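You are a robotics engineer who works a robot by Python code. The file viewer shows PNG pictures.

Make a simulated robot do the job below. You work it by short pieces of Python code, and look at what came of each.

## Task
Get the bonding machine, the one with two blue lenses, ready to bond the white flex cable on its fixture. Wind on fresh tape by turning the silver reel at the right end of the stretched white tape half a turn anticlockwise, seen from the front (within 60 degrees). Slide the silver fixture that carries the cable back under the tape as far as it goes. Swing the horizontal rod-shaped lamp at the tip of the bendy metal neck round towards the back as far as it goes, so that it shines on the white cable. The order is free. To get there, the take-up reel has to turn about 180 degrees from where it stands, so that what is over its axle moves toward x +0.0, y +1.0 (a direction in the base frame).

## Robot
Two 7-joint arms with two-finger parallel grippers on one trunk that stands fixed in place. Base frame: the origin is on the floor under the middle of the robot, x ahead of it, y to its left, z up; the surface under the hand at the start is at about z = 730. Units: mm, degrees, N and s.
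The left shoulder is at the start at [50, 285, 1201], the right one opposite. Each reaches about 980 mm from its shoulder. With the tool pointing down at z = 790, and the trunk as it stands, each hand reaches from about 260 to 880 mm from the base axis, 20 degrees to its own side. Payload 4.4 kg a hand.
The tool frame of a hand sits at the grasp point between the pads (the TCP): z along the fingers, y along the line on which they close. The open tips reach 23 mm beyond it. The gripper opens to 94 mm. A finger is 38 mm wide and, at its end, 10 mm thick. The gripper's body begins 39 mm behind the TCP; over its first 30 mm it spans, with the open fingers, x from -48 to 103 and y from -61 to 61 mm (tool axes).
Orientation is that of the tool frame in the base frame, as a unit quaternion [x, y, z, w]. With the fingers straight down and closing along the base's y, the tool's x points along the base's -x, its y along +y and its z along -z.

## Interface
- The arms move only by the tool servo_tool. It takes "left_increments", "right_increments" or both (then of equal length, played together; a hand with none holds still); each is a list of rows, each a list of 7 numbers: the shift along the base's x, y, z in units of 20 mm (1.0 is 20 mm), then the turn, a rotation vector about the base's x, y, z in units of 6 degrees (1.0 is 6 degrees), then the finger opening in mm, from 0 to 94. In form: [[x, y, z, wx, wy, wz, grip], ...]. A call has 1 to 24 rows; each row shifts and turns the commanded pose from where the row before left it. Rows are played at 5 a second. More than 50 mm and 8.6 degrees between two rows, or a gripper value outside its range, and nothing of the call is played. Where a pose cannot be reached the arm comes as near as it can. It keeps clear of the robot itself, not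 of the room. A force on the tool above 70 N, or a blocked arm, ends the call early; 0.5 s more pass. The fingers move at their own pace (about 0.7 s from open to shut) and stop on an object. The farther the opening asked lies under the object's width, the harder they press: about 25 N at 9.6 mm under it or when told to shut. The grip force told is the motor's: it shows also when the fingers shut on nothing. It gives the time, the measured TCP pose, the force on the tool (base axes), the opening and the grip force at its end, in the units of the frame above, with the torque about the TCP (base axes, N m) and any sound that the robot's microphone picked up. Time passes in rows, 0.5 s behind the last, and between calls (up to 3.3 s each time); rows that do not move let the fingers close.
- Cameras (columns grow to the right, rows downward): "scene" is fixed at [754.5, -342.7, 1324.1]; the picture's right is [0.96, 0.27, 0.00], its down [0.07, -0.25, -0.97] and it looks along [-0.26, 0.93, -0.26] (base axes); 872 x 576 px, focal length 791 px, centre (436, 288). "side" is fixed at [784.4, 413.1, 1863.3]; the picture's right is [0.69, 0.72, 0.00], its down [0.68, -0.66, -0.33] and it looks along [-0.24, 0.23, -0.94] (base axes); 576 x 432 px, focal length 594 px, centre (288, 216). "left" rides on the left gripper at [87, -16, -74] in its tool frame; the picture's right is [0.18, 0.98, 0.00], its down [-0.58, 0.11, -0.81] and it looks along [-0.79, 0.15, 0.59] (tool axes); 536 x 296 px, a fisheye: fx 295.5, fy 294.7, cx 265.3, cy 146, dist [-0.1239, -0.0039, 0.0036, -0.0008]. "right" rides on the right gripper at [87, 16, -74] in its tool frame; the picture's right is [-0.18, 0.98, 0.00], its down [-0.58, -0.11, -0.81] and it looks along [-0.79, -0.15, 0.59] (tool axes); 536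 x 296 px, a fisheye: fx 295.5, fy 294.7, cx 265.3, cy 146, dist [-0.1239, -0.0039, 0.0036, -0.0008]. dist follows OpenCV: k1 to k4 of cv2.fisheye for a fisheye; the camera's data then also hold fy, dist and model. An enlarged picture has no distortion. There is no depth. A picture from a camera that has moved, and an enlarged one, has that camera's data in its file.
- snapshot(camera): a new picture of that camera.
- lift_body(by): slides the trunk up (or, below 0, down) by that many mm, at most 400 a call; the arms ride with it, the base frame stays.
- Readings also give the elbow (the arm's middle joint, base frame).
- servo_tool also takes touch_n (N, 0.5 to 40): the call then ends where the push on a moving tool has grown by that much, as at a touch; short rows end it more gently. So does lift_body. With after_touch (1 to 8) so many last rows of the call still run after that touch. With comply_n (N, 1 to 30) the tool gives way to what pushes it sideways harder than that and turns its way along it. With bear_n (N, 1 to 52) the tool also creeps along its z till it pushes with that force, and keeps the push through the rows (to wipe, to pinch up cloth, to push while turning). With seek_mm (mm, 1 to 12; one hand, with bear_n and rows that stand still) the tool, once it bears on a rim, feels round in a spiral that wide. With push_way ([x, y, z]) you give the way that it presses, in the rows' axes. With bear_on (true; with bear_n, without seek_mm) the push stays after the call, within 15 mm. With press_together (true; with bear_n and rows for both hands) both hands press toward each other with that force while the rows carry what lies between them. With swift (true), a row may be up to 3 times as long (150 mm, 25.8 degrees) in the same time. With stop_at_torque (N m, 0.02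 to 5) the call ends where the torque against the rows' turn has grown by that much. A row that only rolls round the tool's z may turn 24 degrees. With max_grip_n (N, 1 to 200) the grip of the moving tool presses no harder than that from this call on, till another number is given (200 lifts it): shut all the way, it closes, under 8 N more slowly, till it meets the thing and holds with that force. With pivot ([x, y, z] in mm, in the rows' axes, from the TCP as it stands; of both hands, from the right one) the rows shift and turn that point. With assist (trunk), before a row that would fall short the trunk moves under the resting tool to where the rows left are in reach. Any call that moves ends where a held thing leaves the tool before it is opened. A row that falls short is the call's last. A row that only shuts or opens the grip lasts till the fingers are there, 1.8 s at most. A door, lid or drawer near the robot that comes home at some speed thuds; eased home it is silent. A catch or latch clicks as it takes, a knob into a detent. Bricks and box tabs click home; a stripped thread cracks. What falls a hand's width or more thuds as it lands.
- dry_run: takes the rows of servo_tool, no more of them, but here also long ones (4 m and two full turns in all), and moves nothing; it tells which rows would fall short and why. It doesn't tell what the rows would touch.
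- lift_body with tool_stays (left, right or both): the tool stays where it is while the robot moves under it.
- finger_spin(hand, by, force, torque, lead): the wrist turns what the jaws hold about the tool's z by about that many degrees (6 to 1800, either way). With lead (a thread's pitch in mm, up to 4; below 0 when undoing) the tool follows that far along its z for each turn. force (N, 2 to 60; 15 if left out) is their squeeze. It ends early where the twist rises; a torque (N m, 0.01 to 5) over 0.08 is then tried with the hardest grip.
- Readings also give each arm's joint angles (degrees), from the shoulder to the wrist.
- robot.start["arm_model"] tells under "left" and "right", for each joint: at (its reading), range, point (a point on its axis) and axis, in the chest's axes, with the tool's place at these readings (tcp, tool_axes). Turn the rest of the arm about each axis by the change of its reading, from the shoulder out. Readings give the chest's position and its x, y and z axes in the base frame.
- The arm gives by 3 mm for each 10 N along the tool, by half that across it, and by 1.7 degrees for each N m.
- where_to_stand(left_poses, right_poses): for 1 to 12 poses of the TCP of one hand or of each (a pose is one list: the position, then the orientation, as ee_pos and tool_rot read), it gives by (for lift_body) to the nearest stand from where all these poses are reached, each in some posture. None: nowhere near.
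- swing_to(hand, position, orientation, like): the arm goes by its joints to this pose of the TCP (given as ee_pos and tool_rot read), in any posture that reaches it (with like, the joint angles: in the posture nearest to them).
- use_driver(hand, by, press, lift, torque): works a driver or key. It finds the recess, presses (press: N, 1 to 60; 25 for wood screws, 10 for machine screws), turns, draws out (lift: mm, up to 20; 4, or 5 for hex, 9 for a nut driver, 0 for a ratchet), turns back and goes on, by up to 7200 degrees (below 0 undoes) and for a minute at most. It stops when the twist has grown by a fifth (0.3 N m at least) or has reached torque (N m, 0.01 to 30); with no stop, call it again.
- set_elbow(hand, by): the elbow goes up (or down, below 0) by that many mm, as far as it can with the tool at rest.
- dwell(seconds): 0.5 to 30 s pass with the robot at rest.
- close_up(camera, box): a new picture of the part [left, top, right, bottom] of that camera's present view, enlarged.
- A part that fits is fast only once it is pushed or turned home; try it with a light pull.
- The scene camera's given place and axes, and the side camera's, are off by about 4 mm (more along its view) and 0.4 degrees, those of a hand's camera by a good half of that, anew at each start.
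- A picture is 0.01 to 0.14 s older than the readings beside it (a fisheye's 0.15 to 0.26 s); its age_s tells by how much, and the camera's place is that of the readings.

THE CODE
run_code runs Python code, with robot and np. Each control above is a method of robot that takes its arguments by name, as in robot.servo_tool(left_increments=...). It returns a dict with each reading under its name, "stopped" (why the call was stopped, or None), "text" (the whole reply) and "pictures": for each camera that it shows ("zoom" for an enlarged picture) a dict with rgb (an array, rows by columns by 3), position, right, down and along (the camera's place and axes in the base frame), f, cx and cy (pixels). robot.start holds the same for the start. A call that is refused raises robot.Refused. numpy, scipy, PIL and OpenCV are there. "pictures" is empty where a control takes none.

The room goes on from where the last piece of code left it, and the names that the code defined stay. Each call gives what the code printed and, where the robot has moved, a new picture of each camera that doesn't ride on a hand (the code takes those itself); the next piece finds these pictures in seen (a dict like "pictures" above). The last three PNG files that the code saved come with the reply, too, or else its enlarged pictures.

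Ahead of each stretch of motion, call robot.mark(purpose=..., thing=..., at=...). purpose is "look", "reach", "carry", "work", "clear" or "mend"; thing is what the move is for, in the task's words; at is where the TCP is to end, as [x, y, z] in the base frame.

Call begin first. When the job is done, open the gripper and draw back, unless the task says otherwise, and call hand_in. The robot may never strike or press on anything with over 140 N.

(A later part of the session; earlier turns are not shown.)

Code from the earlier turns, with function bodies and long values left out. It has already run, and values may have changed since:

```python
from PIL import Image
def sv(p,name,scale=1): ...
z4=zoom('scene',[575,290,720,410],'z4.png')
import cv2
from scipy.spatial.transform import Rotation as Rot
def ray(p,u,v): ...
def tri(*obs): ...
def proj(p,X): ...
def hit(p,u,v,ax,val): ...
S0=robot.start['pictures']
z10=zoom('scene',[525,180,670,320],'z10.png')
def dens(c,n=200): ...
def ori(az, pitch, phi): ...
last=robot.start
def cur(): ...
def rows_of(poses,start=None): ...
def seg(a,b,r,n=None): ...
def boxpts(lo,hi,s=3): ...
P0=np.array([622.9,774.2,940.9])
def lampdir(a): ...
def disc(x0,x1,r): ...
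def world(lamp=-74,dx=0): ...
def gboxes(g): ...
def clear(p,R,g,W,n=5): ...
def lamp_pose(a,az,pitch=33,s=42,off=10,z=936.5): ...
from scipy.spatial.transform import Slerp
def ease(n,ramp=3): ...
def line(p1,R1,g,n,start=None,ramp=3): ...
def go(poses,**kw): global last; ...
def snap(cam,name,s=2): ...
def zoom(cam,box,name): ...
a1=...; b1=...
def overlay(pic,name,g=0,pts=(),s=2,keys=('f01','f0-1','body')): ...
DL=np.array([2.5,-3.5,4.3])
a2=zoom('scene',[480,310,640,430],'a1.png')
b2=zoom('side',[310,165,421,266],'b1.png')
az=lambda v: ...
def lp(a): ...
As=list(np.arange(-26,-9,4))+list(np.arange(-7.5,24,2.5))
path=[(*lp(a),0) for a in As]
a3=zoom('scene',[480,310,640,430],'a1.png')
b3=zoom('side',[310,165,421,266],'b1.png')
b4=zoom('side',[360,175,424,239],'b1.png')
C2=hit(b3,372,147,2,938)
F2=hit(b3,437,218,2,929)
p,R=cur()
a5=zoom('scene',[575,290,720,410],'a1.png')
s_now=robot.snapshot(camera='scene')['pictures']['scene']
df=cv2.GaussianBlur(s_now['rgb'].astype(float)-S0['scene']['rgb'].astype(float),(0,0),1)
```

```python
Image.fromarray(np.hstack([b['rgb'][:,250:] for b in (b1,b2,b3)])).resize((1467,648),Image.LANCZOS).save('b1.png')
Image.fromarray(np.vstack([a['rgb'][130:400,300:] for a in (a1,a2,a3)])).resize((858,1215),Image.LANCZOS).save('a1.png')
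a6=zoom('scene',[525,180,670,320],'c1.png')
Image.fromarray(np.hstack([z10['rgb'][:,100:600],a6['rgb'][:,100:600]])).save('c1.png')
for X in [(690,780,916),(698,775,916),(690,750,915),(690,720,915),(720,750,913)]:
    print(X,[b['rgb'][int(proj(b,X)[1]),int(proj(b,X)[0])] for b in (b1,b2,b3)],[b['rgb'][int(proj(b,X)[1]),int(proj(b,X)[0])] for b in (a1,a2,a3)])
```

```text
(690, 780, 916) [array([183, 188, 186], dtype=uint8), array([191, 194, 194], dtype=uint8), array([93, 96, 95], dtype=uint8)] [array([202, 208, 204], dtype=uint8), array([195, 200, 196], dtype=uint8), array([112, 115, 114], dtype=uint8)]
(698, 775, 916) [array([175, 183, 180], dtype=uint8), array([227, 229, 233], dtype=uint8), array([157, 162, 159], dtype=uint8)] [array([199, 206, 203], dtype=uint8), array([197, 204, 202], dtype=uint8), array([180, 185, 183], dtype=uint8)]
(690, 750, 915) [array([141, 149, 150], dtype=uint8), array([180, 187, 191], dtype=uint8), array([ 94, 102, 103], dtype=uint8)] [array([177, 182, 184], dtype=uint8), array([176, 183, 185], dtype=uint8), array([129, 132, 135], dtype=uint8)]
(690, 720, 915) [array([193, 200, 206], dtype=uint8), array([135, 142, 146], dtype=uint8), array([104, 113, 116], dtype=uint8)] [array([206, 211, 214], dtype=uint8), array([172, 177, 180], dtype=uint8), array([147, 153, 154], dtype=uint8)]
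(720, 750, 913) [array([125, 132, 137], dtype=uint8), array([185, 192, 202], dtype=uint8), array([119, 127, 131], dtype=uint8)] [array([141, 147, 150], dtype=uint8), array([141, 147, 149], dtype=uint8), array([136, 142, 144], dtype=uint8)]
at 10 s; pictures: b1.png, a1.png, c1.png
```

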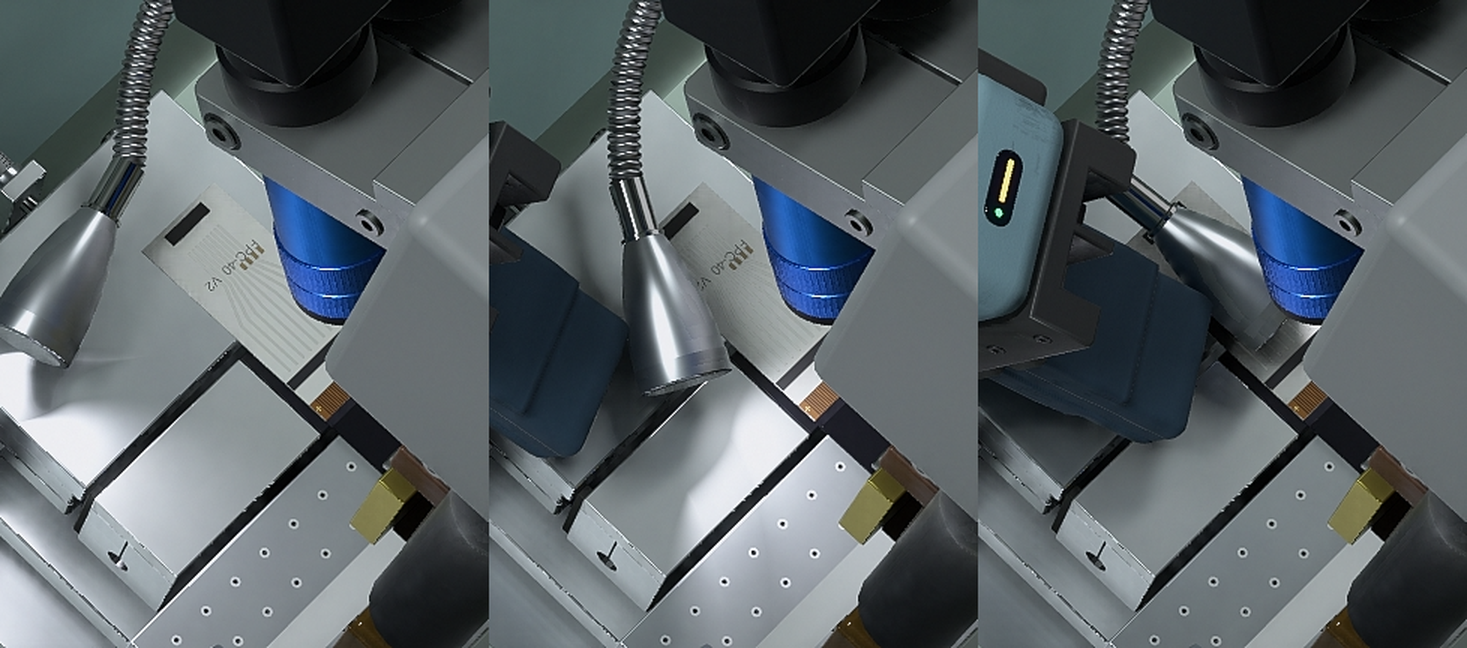

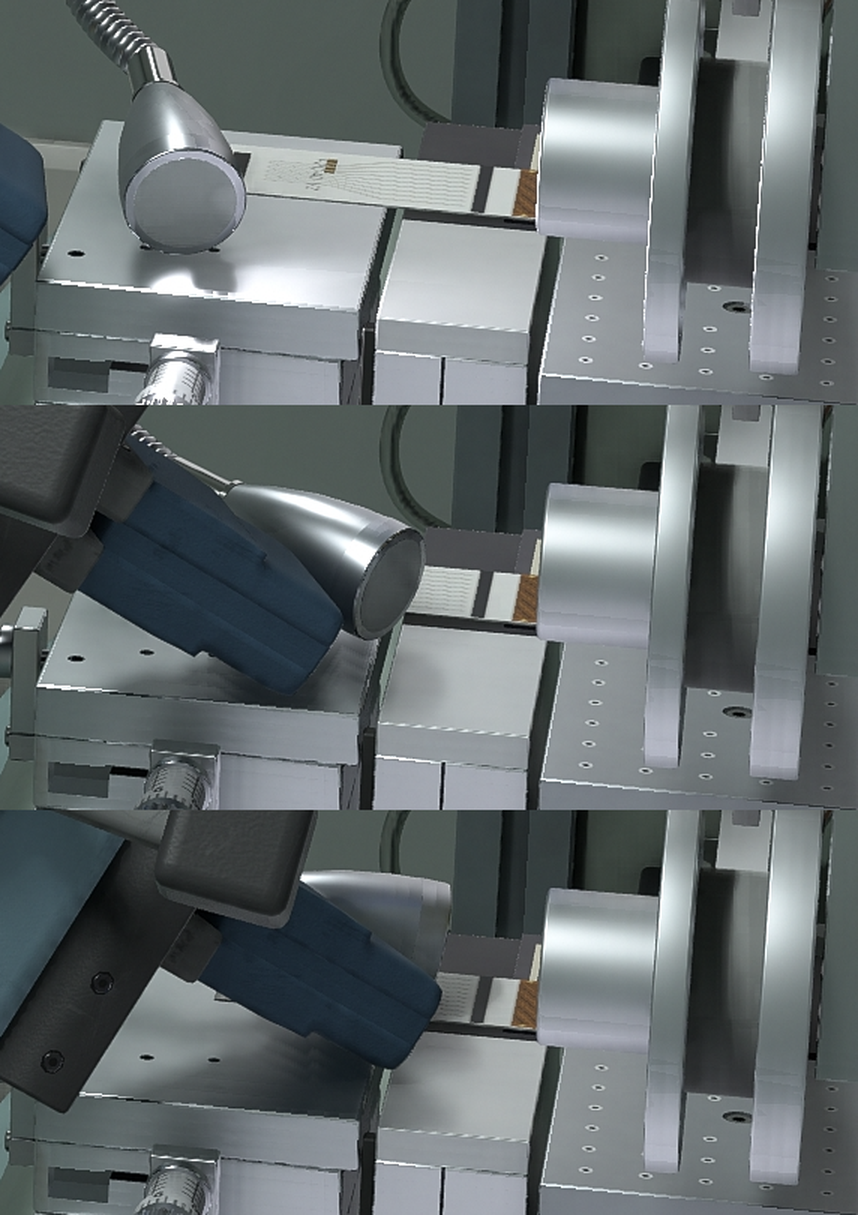

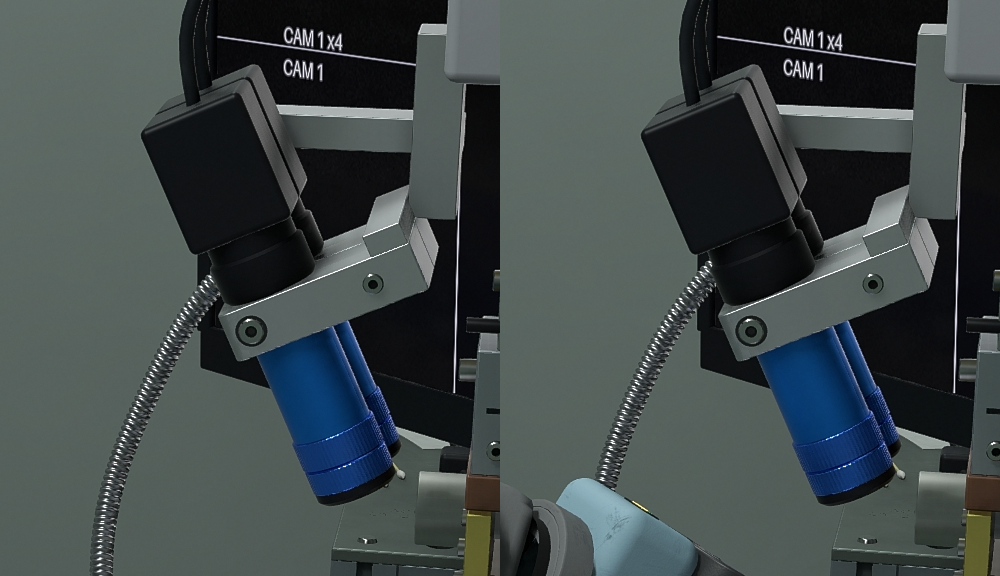

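```python
for i in range(3):
    b=robot.close_up(camera='side',box=[310,165,421,266])['pictures']['zoom']
    print([b['rgb'][int(proj(b,X)[1]),int(proj(b,X)[0])] for X in [(690,780,916),(698,775,916),(720,750,913)]],b['age_s'])
Image.fromarray(np.hstack([z10['rgb'][230:520,180:380],a6['rgb'][230:520,180:380]])).resize((1200,870),Image.LANCZOS).save('c1.png')
print(last['text'])
```

```text
[array([95, 97, 95], dtype=uint8), array([156, 162, 159], dtype=uint8), array([119, 129, 131], dtype=uint8)] 0.076
[array([92, 96, 94], dtype=uint8), array([157, 163, 161], dtype=uint8), array([121, 129, 132], dtype=uint8)] 0.076
[array([93, 96, 96], dtype=uint8), array([158, 163, 160], dtype=uint8), array([119, 128, 131], dtype=uint8)] 0.076
time: 9.8
left_ee_pos: [655.5, 734.5, 943.9]
left_tool_rot: [0.765, -0.432, 0.236, -0.415]
left_contact_force: [-0.2, -0.7, -0.1]
left_torque: [-0.01, -0.01, -0.05]
left_opening: 0.0
left_grip_force: 17.3
left_joint angles: [30.2, 70.0, -35.2, 82.8, 27.7, -42.9, 148.1]
left_elbow: [142.3, 675.4, 1078.0]
right_ee_pos: [504.2, 84.1, 1106.6]
right_tool_rot: [-0.001, 1.0, 0.0, 0.0]
right_contact_force: [-0.1, -0.1, -0.2]
right_torque: [-0.02, -0.02, -0.03]
right_opening: 94.0
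right_grip_force: 0.0
right_joint angles: [86.6, 5.3, -76.7, 93.9, -92.6, 103.2, -92.2]
right_elbow: [471.9, -302.6, 1180.3]
left joints allow a turn about the tool's z of: [360.0, -220.0]
trunk travel left (down, up): [-280.0, 283.0]
chest position: [1.2, -0.2, 1201.2]
chest axes: [[1.0, 0.0, -0.0001], [0.0, 1.0, 0.0002], [0.0001, -0.0002, 1.0]]
stopped in row 13 (left hand): the force on the tool changed by as much as was asked; the commanded pose now lies on the row's line, as far along as the tool got
at 10 s; pictures: c1.png
```

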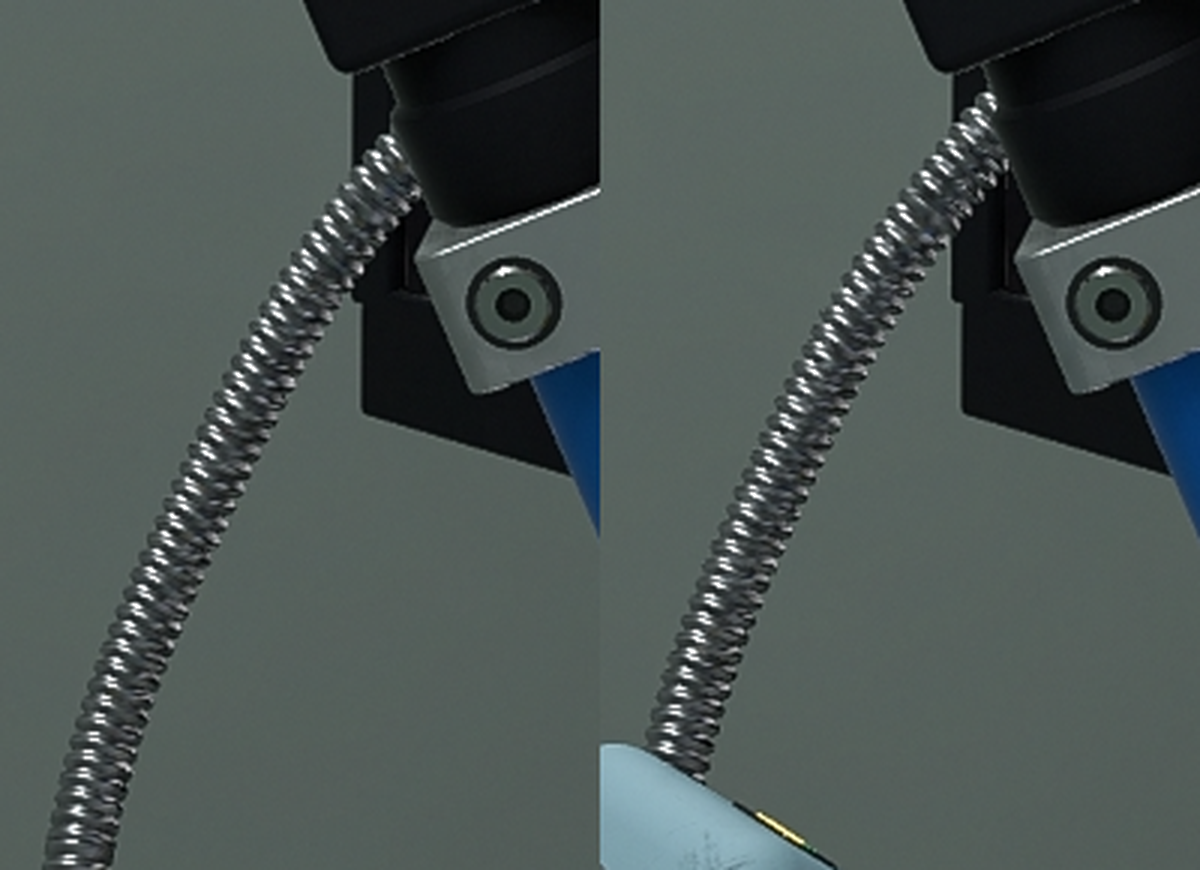

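```python
r=robot.servo_tool(left_increments=[[0,0.03,0,0,0,0,0],[0,0.03,0,0,0,0,0]]);last=r
print('\n'.join(l for l in r['text'].split('\n') if not l.startswith('right')))
b5=zoom('side',[360,175,424,239],'b1.png')
Image.fromarray(np.hstack([b4['rgb'],b5['rgb']])).save('b1.png')
l1=snap('left','l.png')
```

```text
time: 10.3
left_ee_pos: [654.7, 734.9, 944.5]
left_tool_rot: [0.766, -0.429, 0.235, -0.418]
left_contact_force: [1.1, -2.5, 0.4]
left_torque: [0.04, -0.06, -0.03]
left_opening: 0.0
left_grip_force: 16.8
left_joint angles: [30.0, 70.0, -35.1, 82.8, 27.2, -43.2, 148.6]
left_elbow: [140.6, 672.1, 1072.2]
left joints allow a turn about the tool's z of: [360.0, -220.0]
trunk travel left (down, up): [-280.0, 283.0]
chest position: [0.9, -0.4, 1201.3]
chest axes: [[1.0, 0.0, 0.0002], [0.0, 1.0, 0.0004], [-0.0002, -0.0004, 1.0]]
at 10 s; pictures: scene, side, b1.png, l.png
```

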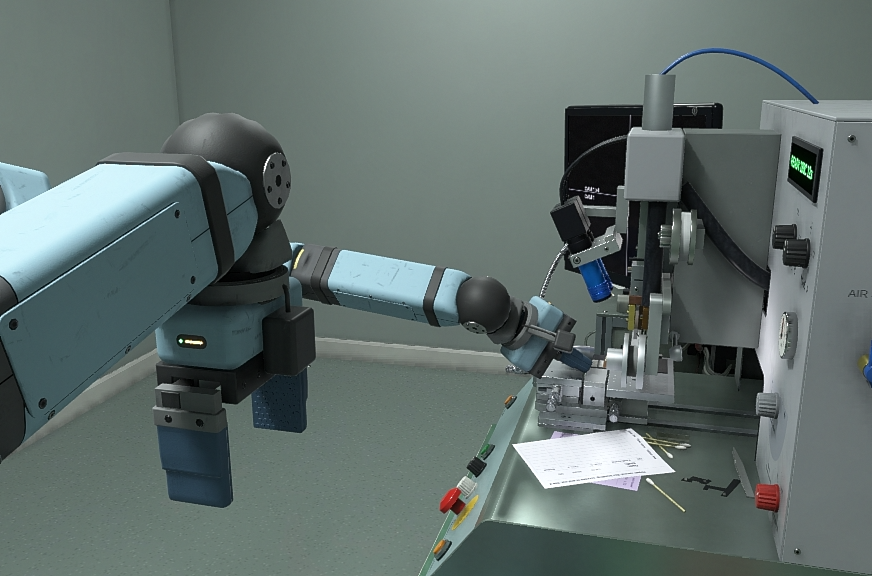

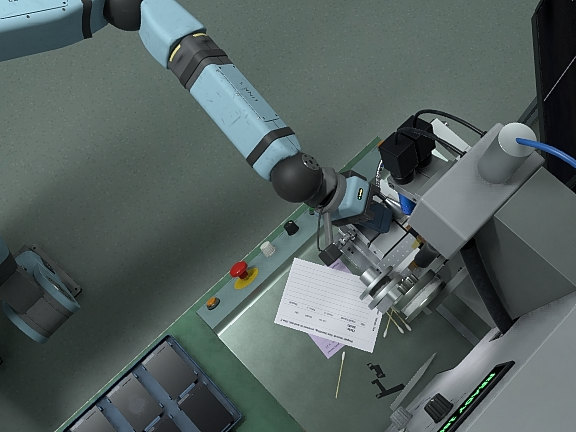

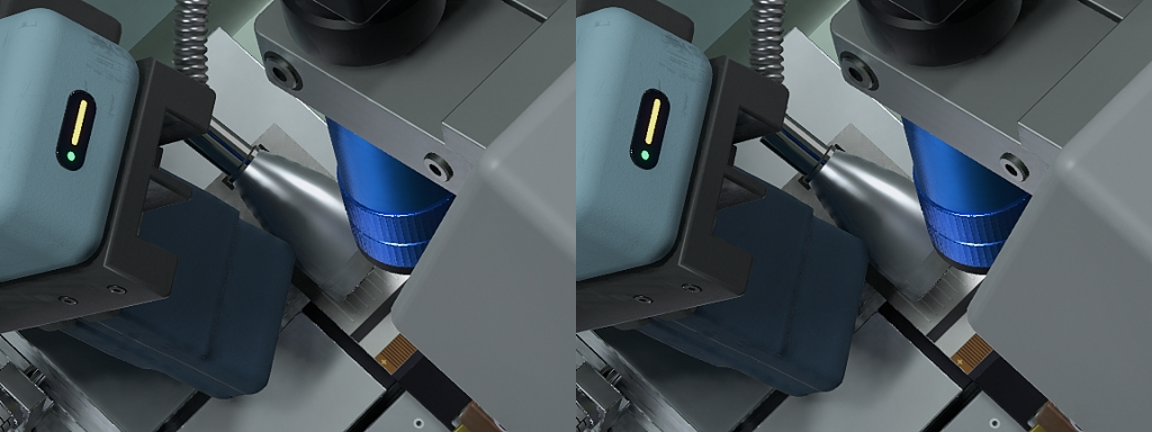

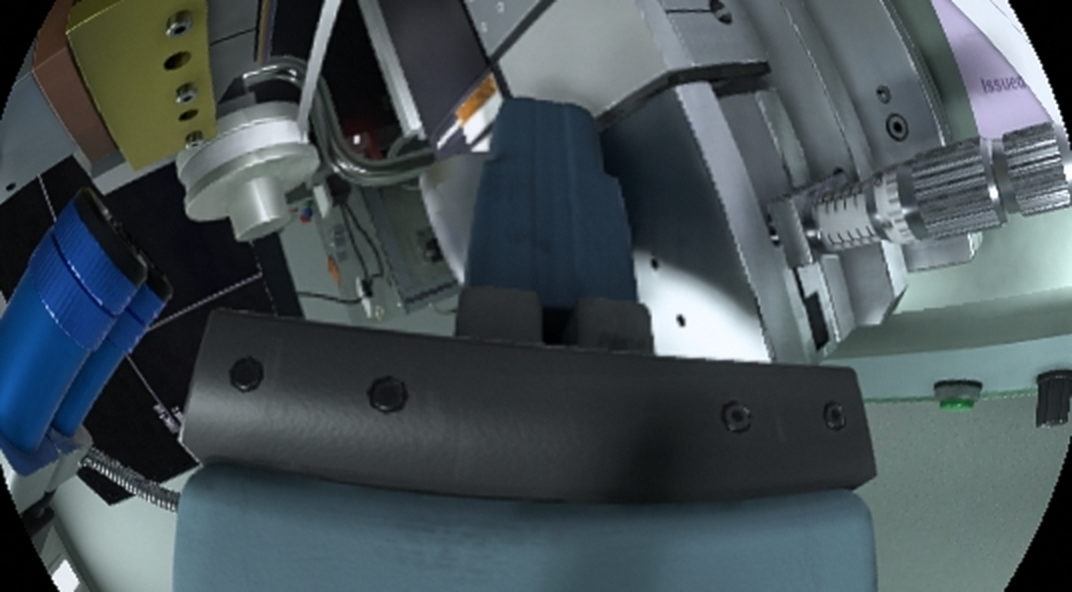

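```python
r=robot.servo_tool(left_increments=[[0,0.05,0,0,0,0,0],[0,0.05,0,0,0,0,0]]);last=r
print('\n'.join(l for l in r['text'].split('\n') if not l.startswith('right')))
b6=zoom('side',[360,175,424,239],'b1.png')
Image.fromarray(np.hstack([b4['rgb'],b6['rgb']])).save('b1.png')
```

```text
time: 10.9
left_ee_pos: [656.0, 734.2, 944.2]
left_tool_rot: [0.765, -0.43, 0.235, -0.417]
left_contact_force: [0.4, -5.2, 1.0]
left_torque: [0.02, -0.01, -0.08]
left_opening: 0.0
left_grip_force: 17.2
left_joint angles: [29.9, 70.1, -35.1, 82.8, 27.4, -42.8, 148.5]
left_elbow: [139.6, 675.0, 1078.7]
left joints allow a turn about the tool's z of: [360.0, -220.0]
trunk travel left (down, up): [-280.0, 283.0]
chest position: [-0.8, -1.4, 1200.9]
chest axes: [[1.0, -0.0001, 0.0], [0.0001, 1.0, 0.0008], [0.0, -0.0008, 1.0]]
at 11 s; pictures: scene, side, b1.png
```

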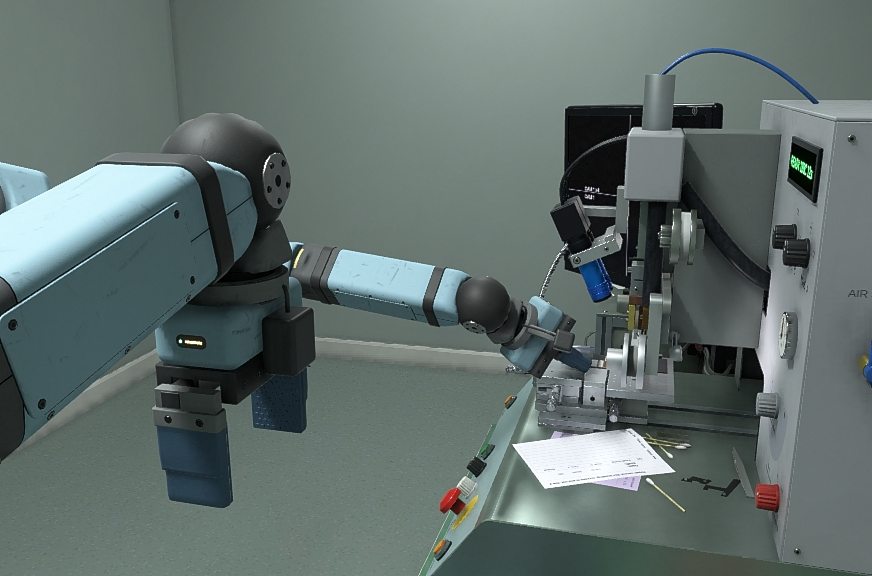

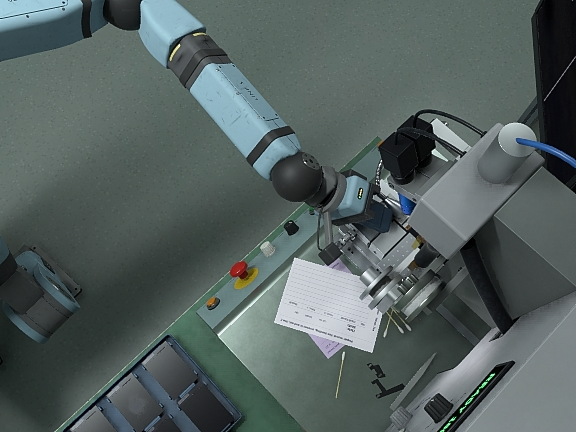

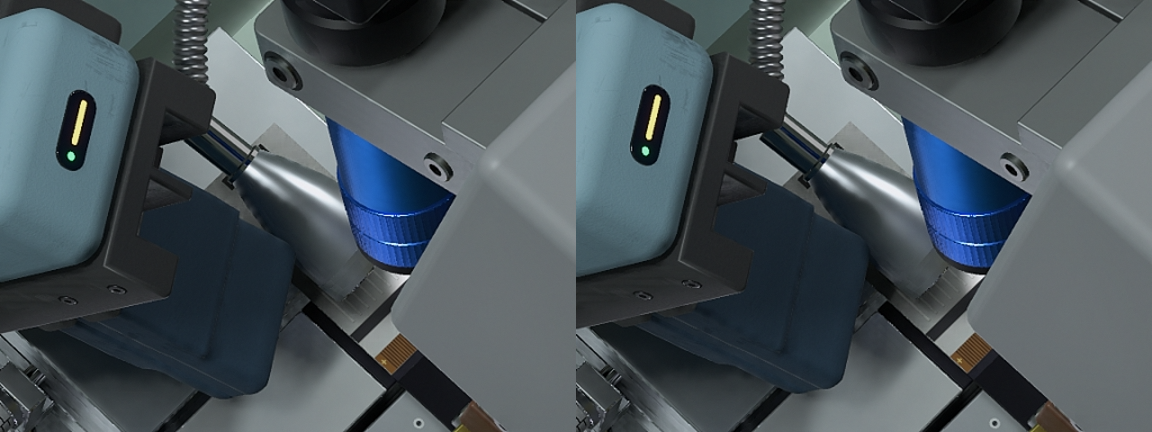

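```python
from scipy.interpolate import PchipInterpolator
def curve(wps,n,g,ramp=2,rotw=1.0):
    P=np.array([w[0] for w in wps],float);Rs=Rot.concatenate([w[1] for w in wps])
    ds=[max(np.linalg.norm(P[i+1]-P[i]),rotw*np.degrees((Rs[i+1]*Rs[i].inv()).magnitude())) for i in range(len(P)-1)]
    s=np.r_[0,np.cumsum(ds)];s/=s[-1];f=PchipInterpolator(s,P);sl=Slerp(s,Rs)
    return [(f(t),sl(t),g(t) if callable(g) else g) for t in ease(n,ramp)]
def go(poses,start=None,**kw):
    global last
    r=robot.servo_tool(left_increments=rows_of(poses,start),**kw);last=r
    print('\n'.join(l for l in r['text'].split('\n') if not l.startswith('right')))
    return r
st=(np.array([655.5,737.5,943.9]),cur()[1])
Rf=ori(0,33,-90)
wps=[st,((644,724,946),ori(25,33,-90)),((595,715,946),ori(4,33,-90)),((578,714,934),Rf),((579,714,917.5),Rf)]
path=curve(wps,10,0)
W=world(0)
for q,S,g in path: print(q,clear(q-DL,S,g,W,2))
ok=min(clear(q-DL,S,g,{k:v for k,v in W.items() if k!='lamp'},1)[0][0] for q,S,g in path)>3
d=robot.dry_run(left_increments=rows_of(path+[((640,714,917.5),Rf,0)],st));print(d['text'])
if ok and 'every row' in d['text']:
    robot.mark(purpose='reach',thing='silver fixture that carries the cable',at=[579,714,917.5])
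    go(path,st)
    l1=snap('left','l.png');a7=zoom('scene',[480,310,690,450],'a1.png');b7=zoom('side',[310,165,421,266],'b1.png')
```

```text
[653.64 734.47 944.41] [(-2.1, 'lamp', 'f0-1'), (4.7, 'fix', 'f01')]
[647.41 726.33 945.77] [(6.1, 'fix', 'f01'), (7.1, 'lamp', 'f0-1')]
[636.95 721.53 946.  ] [(6.3, 'fix', 'f01'), (13.9, 'lamp', 'f0-1')]
[623.88 718.54 946.  ] [(6.3, 'fix', 'f01'), (13.2, 'sbr', 'f01')]
[609.89 716.47 946.  ] [(6.3, 'fix', 'f01'), (14.3, 'sbr', 'f01')]
[596.82 715.15 946.  ] [(6.6, 'fix', 'f01'), (18.7, 'bracket', 'f01')]
[583.53 714.28 941.45] [(14.2, 'fix', 'f01'), (18.5, 'bracket', 'f01')]
[578.01 714.   931.27] [(13.6, 'fix', 'f0-1'), (18.5, 'bracket', 'f01')]
[578.51 714.   921.31] [(10.4, 'fix', 'f0-1'), (17.5, 'bracket', 'f0-1')]
[579.  714.  917.5] [(9.8, 'fix', 'f0-1'), (17.5, 'bracket', 'f0-1')]
every row is in reach
time: 13.3
left_ee_pos: [578.8, 715.8, 917.3]
left_tool_rot: [0.623, -0.619, 0.337, -0.338]
left_contact_force: [-0.2, -0.6, 1.3]
left_torque: [-0.01, 0.02, 0.0]
left_opening: 0.0
left_grip_force: 17.1
left_joint angles: [22.9, 86.5, -46.9, 88.6, 79.0, -9.1, 98.9]
left_elbow: [78.6, 703.9, 1164.9]
left joints allow a turn about the tool's z of: [270.0, -70.0]
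trunk travel left (down, up): [-280.0, 283.0]
chest position: [-0.5, -0.6, 1200.4]
chest axes: [[1.0, 0.0, 0.0], [0.0, 1.0, 0.0], [0.0, 0.0, 1.0]]
at 13 s; pictures: scene, side, l.png, a1.png, b1.png
```

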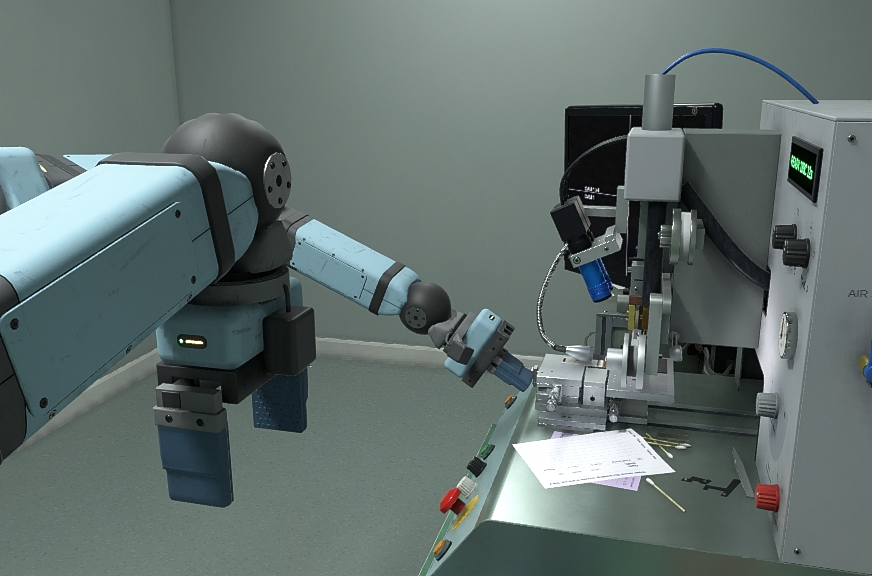

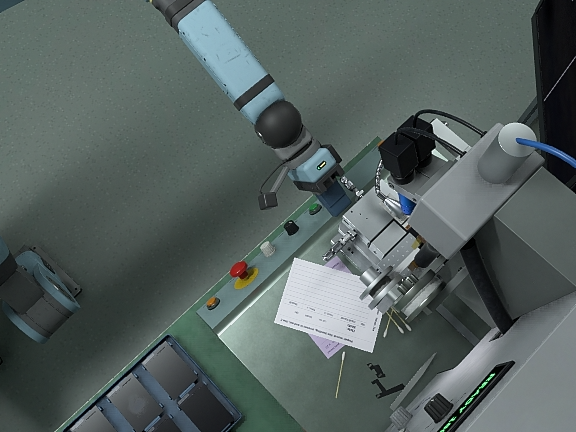

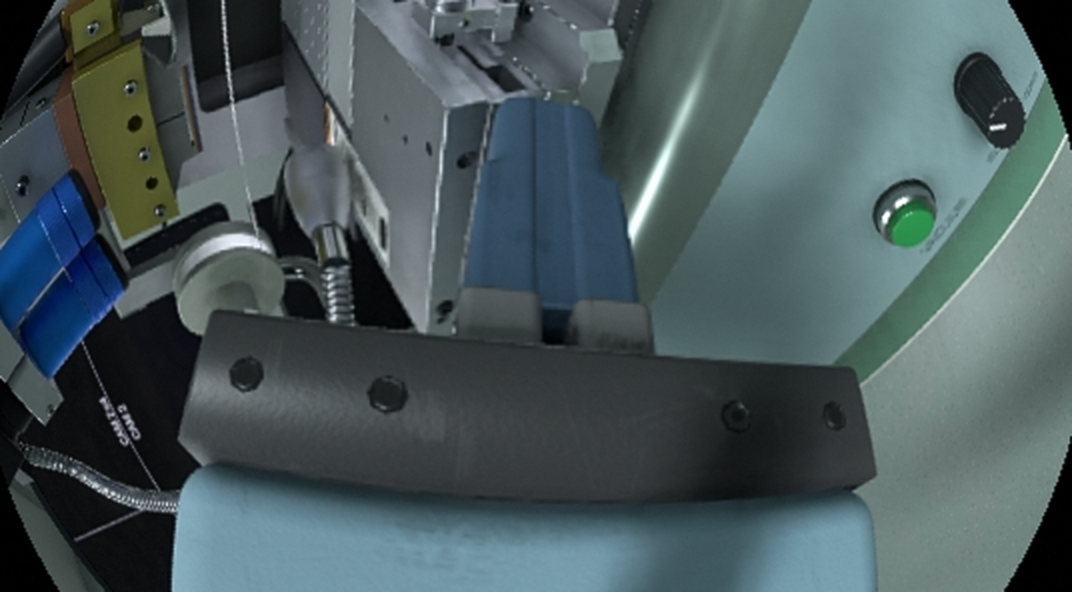

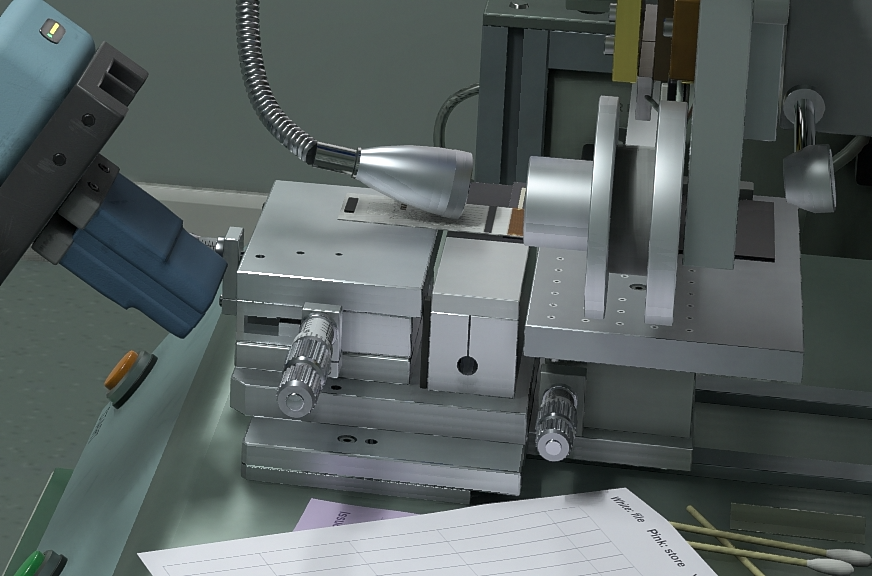

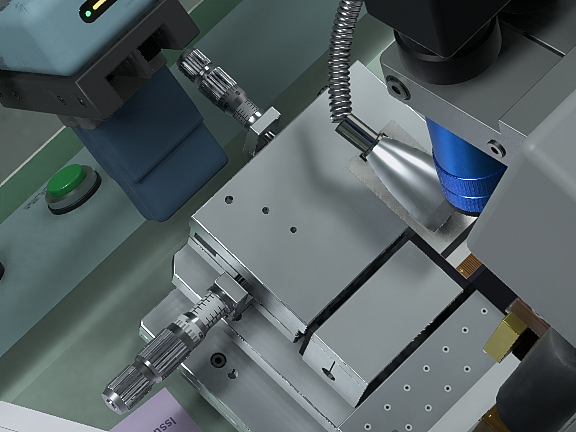

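```python
robot.mark(purpose='work',thing='silver fixture that carries the cable',at=[626,715,917.5])
steps=[3,4.5,4.5,4.5,4.5,4.5,4.5,4.5,4,3]+[2.5]*8
r=robot.servo_tool(left_increments=[[s/20,0,0,0,0,0,0] for s in steps],touch_n=14);last=r
print('\n'.join(l for l in r['text'].split('\n') if not l.startswith('right')))
l1=snap('left','l.png');a8=zoom('scene',[510,310,720,450],'a1.png');b8=zoom('side',[320,175,431,276],'b1.png')
```

```text
time: 17.0
left_ee_pos: [627.1, 715.0, 915.2]
left_tool_rot: [0.625, -0.62, 0.335, -0.335]
left_contact_force: [-4.8, -0.2, 1.9]
left_torque: [0.01, 0.01, -0.05]
left_opening: 0.0
left_grip_force: 17.1
left_joint angles: [28.3, 78.5, -44.3, 81.8, 81.4, -16.7, 90.7]
left_elbow: [108.1, 694.9, 1120.9]
left joints allow a turn about the tool's z of: [260.0, -80.0]
trunk travel left (down, up): [-280.0, 283.0]
chest position: [-1.0, -0.7, 1200.3]
chest axes: [[1.0, 0.0, 0.0005], [0.0, 1.0, 0.0001], [-0.0005, -0.0001, 1.0]]
stopped in row 16 (left hand): the force on the tool changed by as much as was asked; the commanded pose now lies on the row's line, as far along as the tool got
at 17 s; pictures: scene, side, l.png, a1.png, b1.png
```

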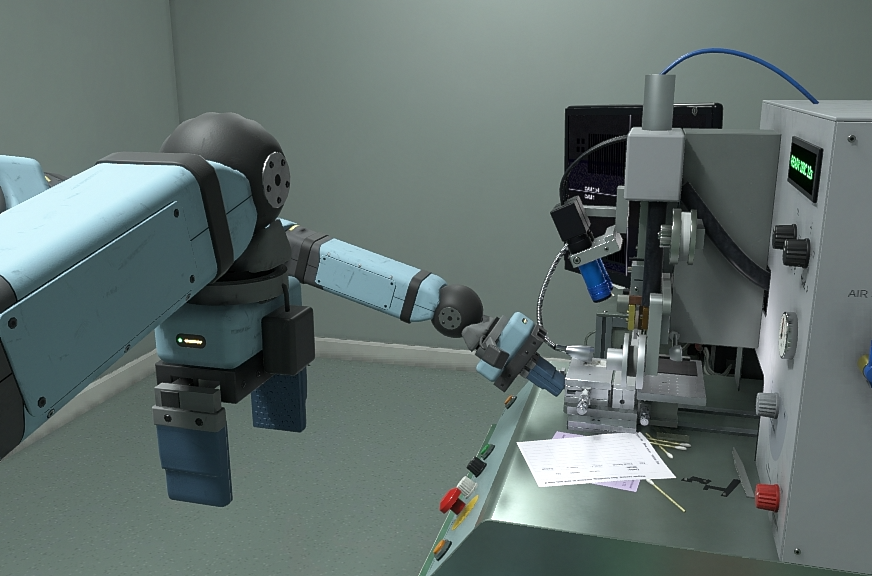

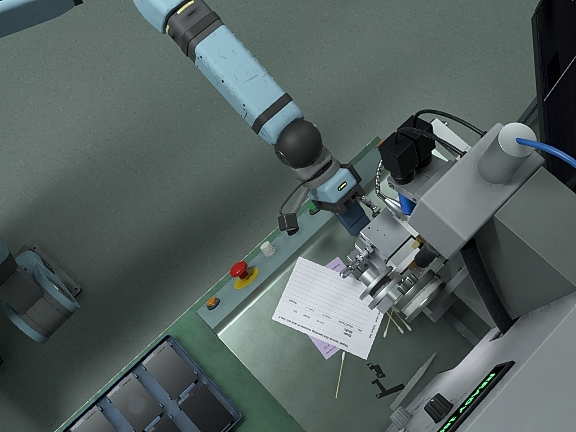

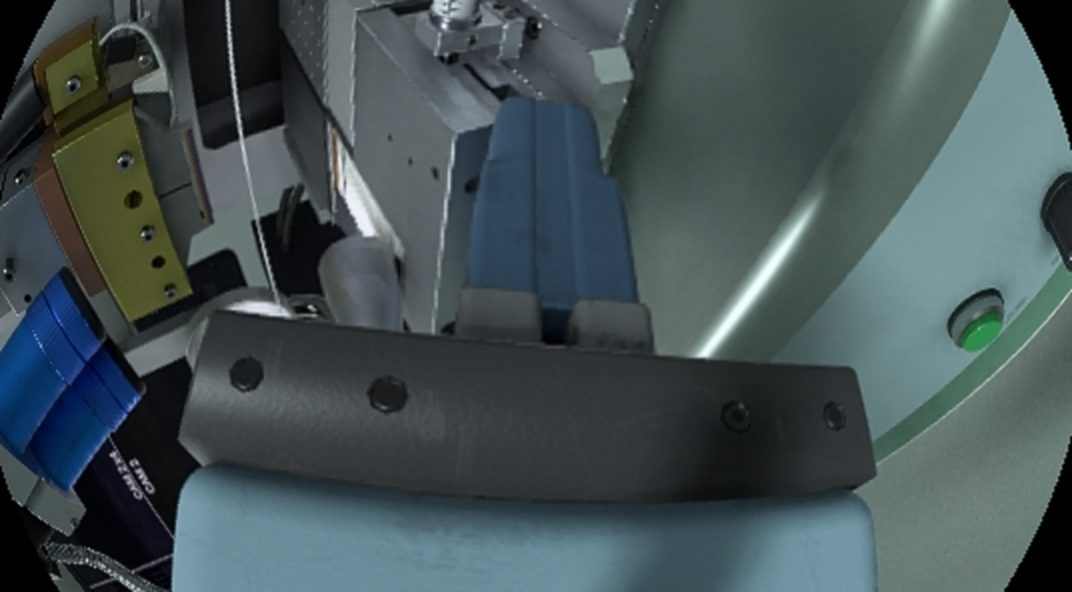

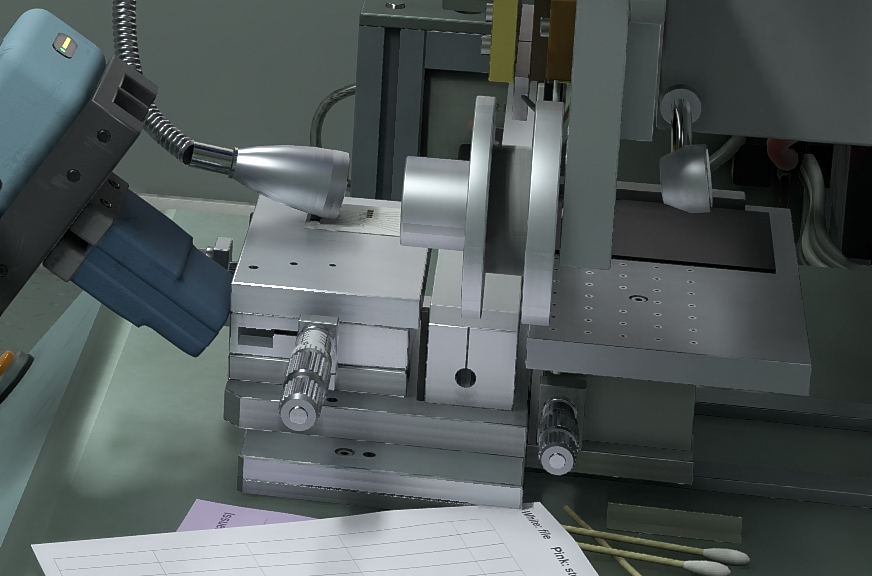

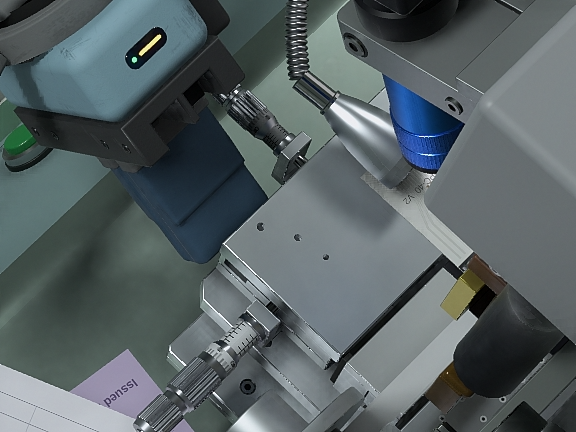

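```python
X,e=tri((a8,253,267),(b8,260,227));print(X,e,'travel',X[0]-616.2)
print('paper now',[hit(seen['side'],*uv,2,852) for uv in [(300,256),(272,318),(367,360)]])
print('paper before',[hit(S0['side'],*uv,2,852) for uv in [(294,258),(274,321),(373,353)]])
a9=zoom('scene',[600,390,700,460],'a1.png')
a10=zoom('scene',[555,95,730,300],'b1.png')
c4=zoom('left',[70,10,240,170],'c1.png')
```

```text
[656.81 725.31 914.79] [0.0, 0.0] travel 40.6127547691442
paper now [array([599.57, 620.85, 852.  ]), array([644.56, 510.21, 852.  ]), array([804.97, 575.94, 852.  ])]
paper before [array([594.84, 610.7 , 852.  ]), array([650.62, 509.15, 852.  ]), array([804.06, 591.43, 852.  ])]
at 17 s; pictures: a1.png, b1.png, c1.png
```

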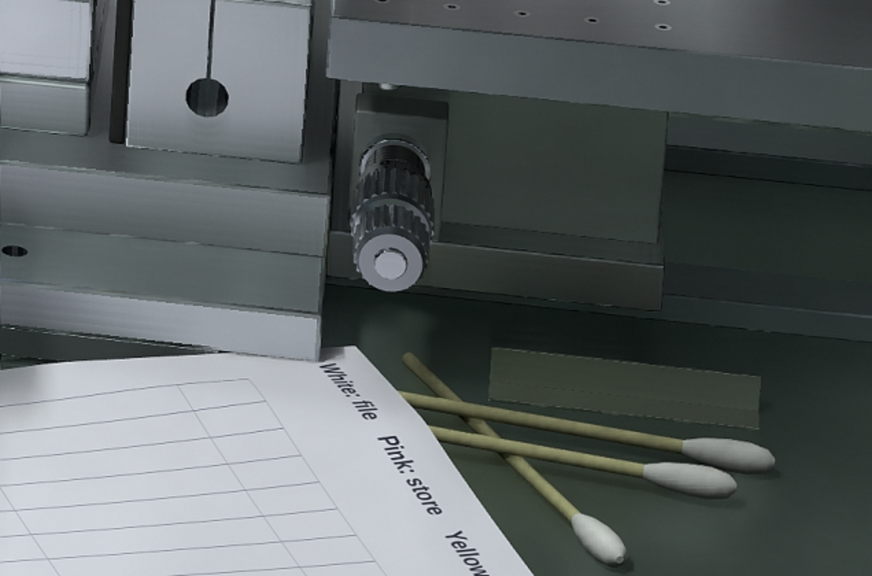

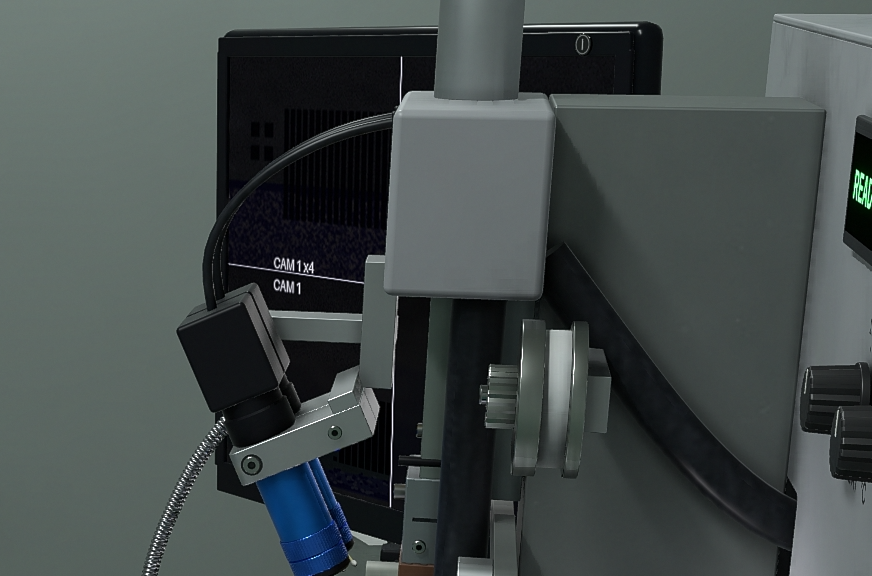

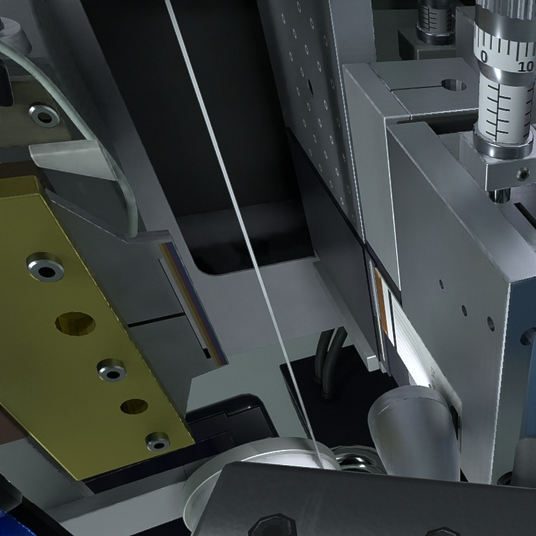

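```python
W=world(0,40.5)
H=np.array([709.1,651.1,970])+DL
def reelpath(phi0,n=12):
    st=cur()
    wps=[st,((612,704,930),ori(0,28,-97)),((622,668,964),ori(0,12,-90+(phi0+90)*.65)),((650,H[1]+2,H[2]),ori(0,1,phi0+2)),((682,H[1],H[2]),ori(0,0,phi0))]
    return curve(wps,n,lambda t:float(np.interp(t,[0.2,0.7],[0,46])),rotw=1.8)
for phi0 in (-120,-135,-150,-165):
    path=reelpath(phi0,14)
    rw=np.array(rows_of(path))
    full=path+[((706,H[1],H[2]),ori(0,0,phi0),46)]+[((706,H[1],H[2]),ori(0,0,phi0+31*i),20) for i in range(1,7)]+[((600,H[1],H[2]),ori(0,0,phi0+186),46)]
    print(phi0,np.linalg.norm(rw[:,3:6],axis=1).max()*6,sorted(clear(q-DL,S,g,W,1) for q,S,g in path[1:])[:3])
    print(robot.dry_run(left_increments=rows_of(full))['text'])
for phi in range(-170,61,15): print(phi,clear(np.array([706,H[1],H[2]])-DL,ori(0,0,phi),28,W,4)[2:])
```

```text
-120 4.732309875488404 [[(11.1, 'hub', 'f0-1')], [(11.8, 'fix', 'f0-1')], [(13.2, 'hub', 'f0-1')]]
every row is in reach
-135 6.381632621002441 [[(11.0, 'hub', 'f0-1')], [(11.8, 'fix', 'f0-1')], [(13.1, 'hub', 'f0-1')]]
every row is in reach
-150 7.388832861517507 [[(11.0, 'hub', 'f0-1')], [(12.8, 'fix', 'f0-1')], [(13.5, 'hub', 'f0-1')]]
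every row is in reach
-165 8.519196433611299 [[(11.0, 'hub', 'f0-1')], [(14.0, 'hub', 'f0-1')], [(14.4, 'fix', 'f0-1')]]
every row is in reach
-170 [(17.1, 'table', 'cam'), (20.1, 'fix', 'body')]
-155 [(14.6, 'sbr', 'body'), (18.9, 'fix', 'body')]
-140 [(14.2, 'smic', 'body'), (14.5, 'sbr', 'body')]
-125 [(11.7, 'smic', 'body'), (17.0, 'sbr', 'body')]
-110 [(11.5, 'smic', 'body'), (15.6, 'sbr', 'body')]
-95 [(12.7, 'sbr', 'body'), (13.7, 'smic', 'body')]
-80 [(12.3, 'smic', 'body'), (23.5, 'sbr', 'body')]
-65 [(11.4, 'smic', 'body'), (23.7, 'sbr', 'box')]
-50 [(13.1, 'smic', 'body'), (22.3, 'sbr', 'box')]
-35 [(18.7, 'smic', 'box'), (25.1, 'sbr', 'box')]
-20 [(17.8, 'smic', 'box'), (23.5, 'sbr', 'box')]
-5 [(19.9, 'smic', 'box'), (22.2, 'sbr', 'box')]
10 [(18.7, 'smic', 'box'), (20.1, 'fix', 'body')]
25 [(14.6, 'sbr', 'body'), (17.8, 'smic', 'box')]
40 [(14.2, 'smic', 'body'), (14.5, 'sbr', 'body')]
55 [(11.7, 'smic', 'body'), (17.0, 'sbr', 'body')]
at 17 s; pictures: scene, side
```

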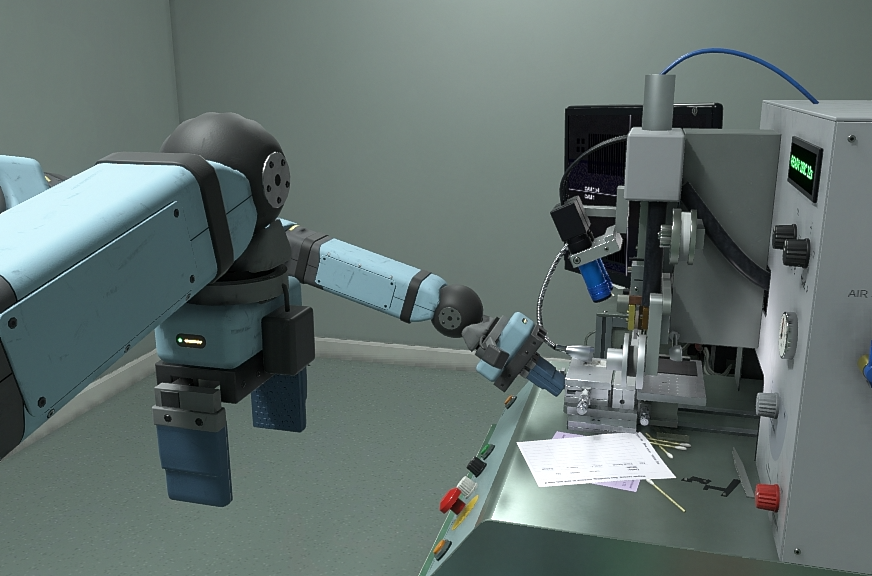

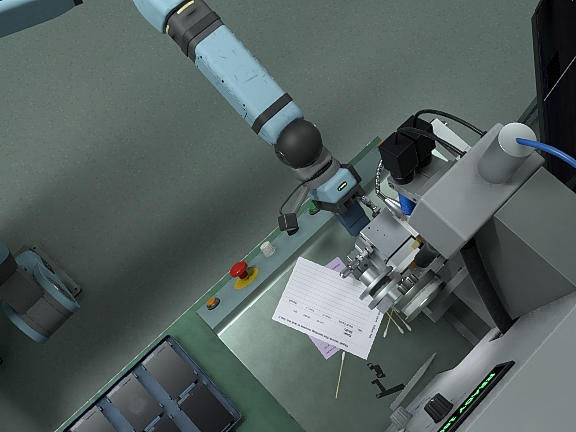

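```python
path=reelpath(-135,12)
rw=np.array(rows_of(path));print(np.linalg.norm(rw[:,3:6],axis=1).max()*6)
robot.mark(purpose='reach',thing='silver take-up reel',at=[706,float(H[1]),float(H[2])])
go(path)
l2=snap('left','l.png');a11=zoom('scene',[560,310,680,410],'a1.png');b11=zoom('side',[320,235,416,315],'b1.png')
overlay(a11,'a1.png',g=46,s=1.3,keys=('f01','f0-1'));overlay(b11,'b1.png',g=46,keys=('f01','f0-1'))
```

```text
7.657959145202933
time: 19.8
left_ee_pos: [682.2, 645.6, 976.2]
left_tool_rot: [-0.268, 0.654, -0.274, 0.653]
left_contact_force: [-0.3, -0.4, -0.4]
left_torque: [0.01, 0.01, 0.01]
left_opening: 45.9
left_grip_force: 0.0
left_joint angles: [13.0, 57.5, -11.1, 84.2, 8.7, -0.9, 94.6]
left_elbow: [120.8, 638.8, 984.0]
left joints allow a turn about the tool's z of: [360.0, -270.0]
trunk travel left (down, up): [-280.0, 283.0]
chest position: [-0.5, -0.7, 1200.3]
chest axes: [[1.0, 0.0, 0.0], [0.0, 1.0, 0.0001], [0.0, -0.0001, 1.0]]
at 20 s; pictures: scene, side, l.png, a1.png, b1.png
```

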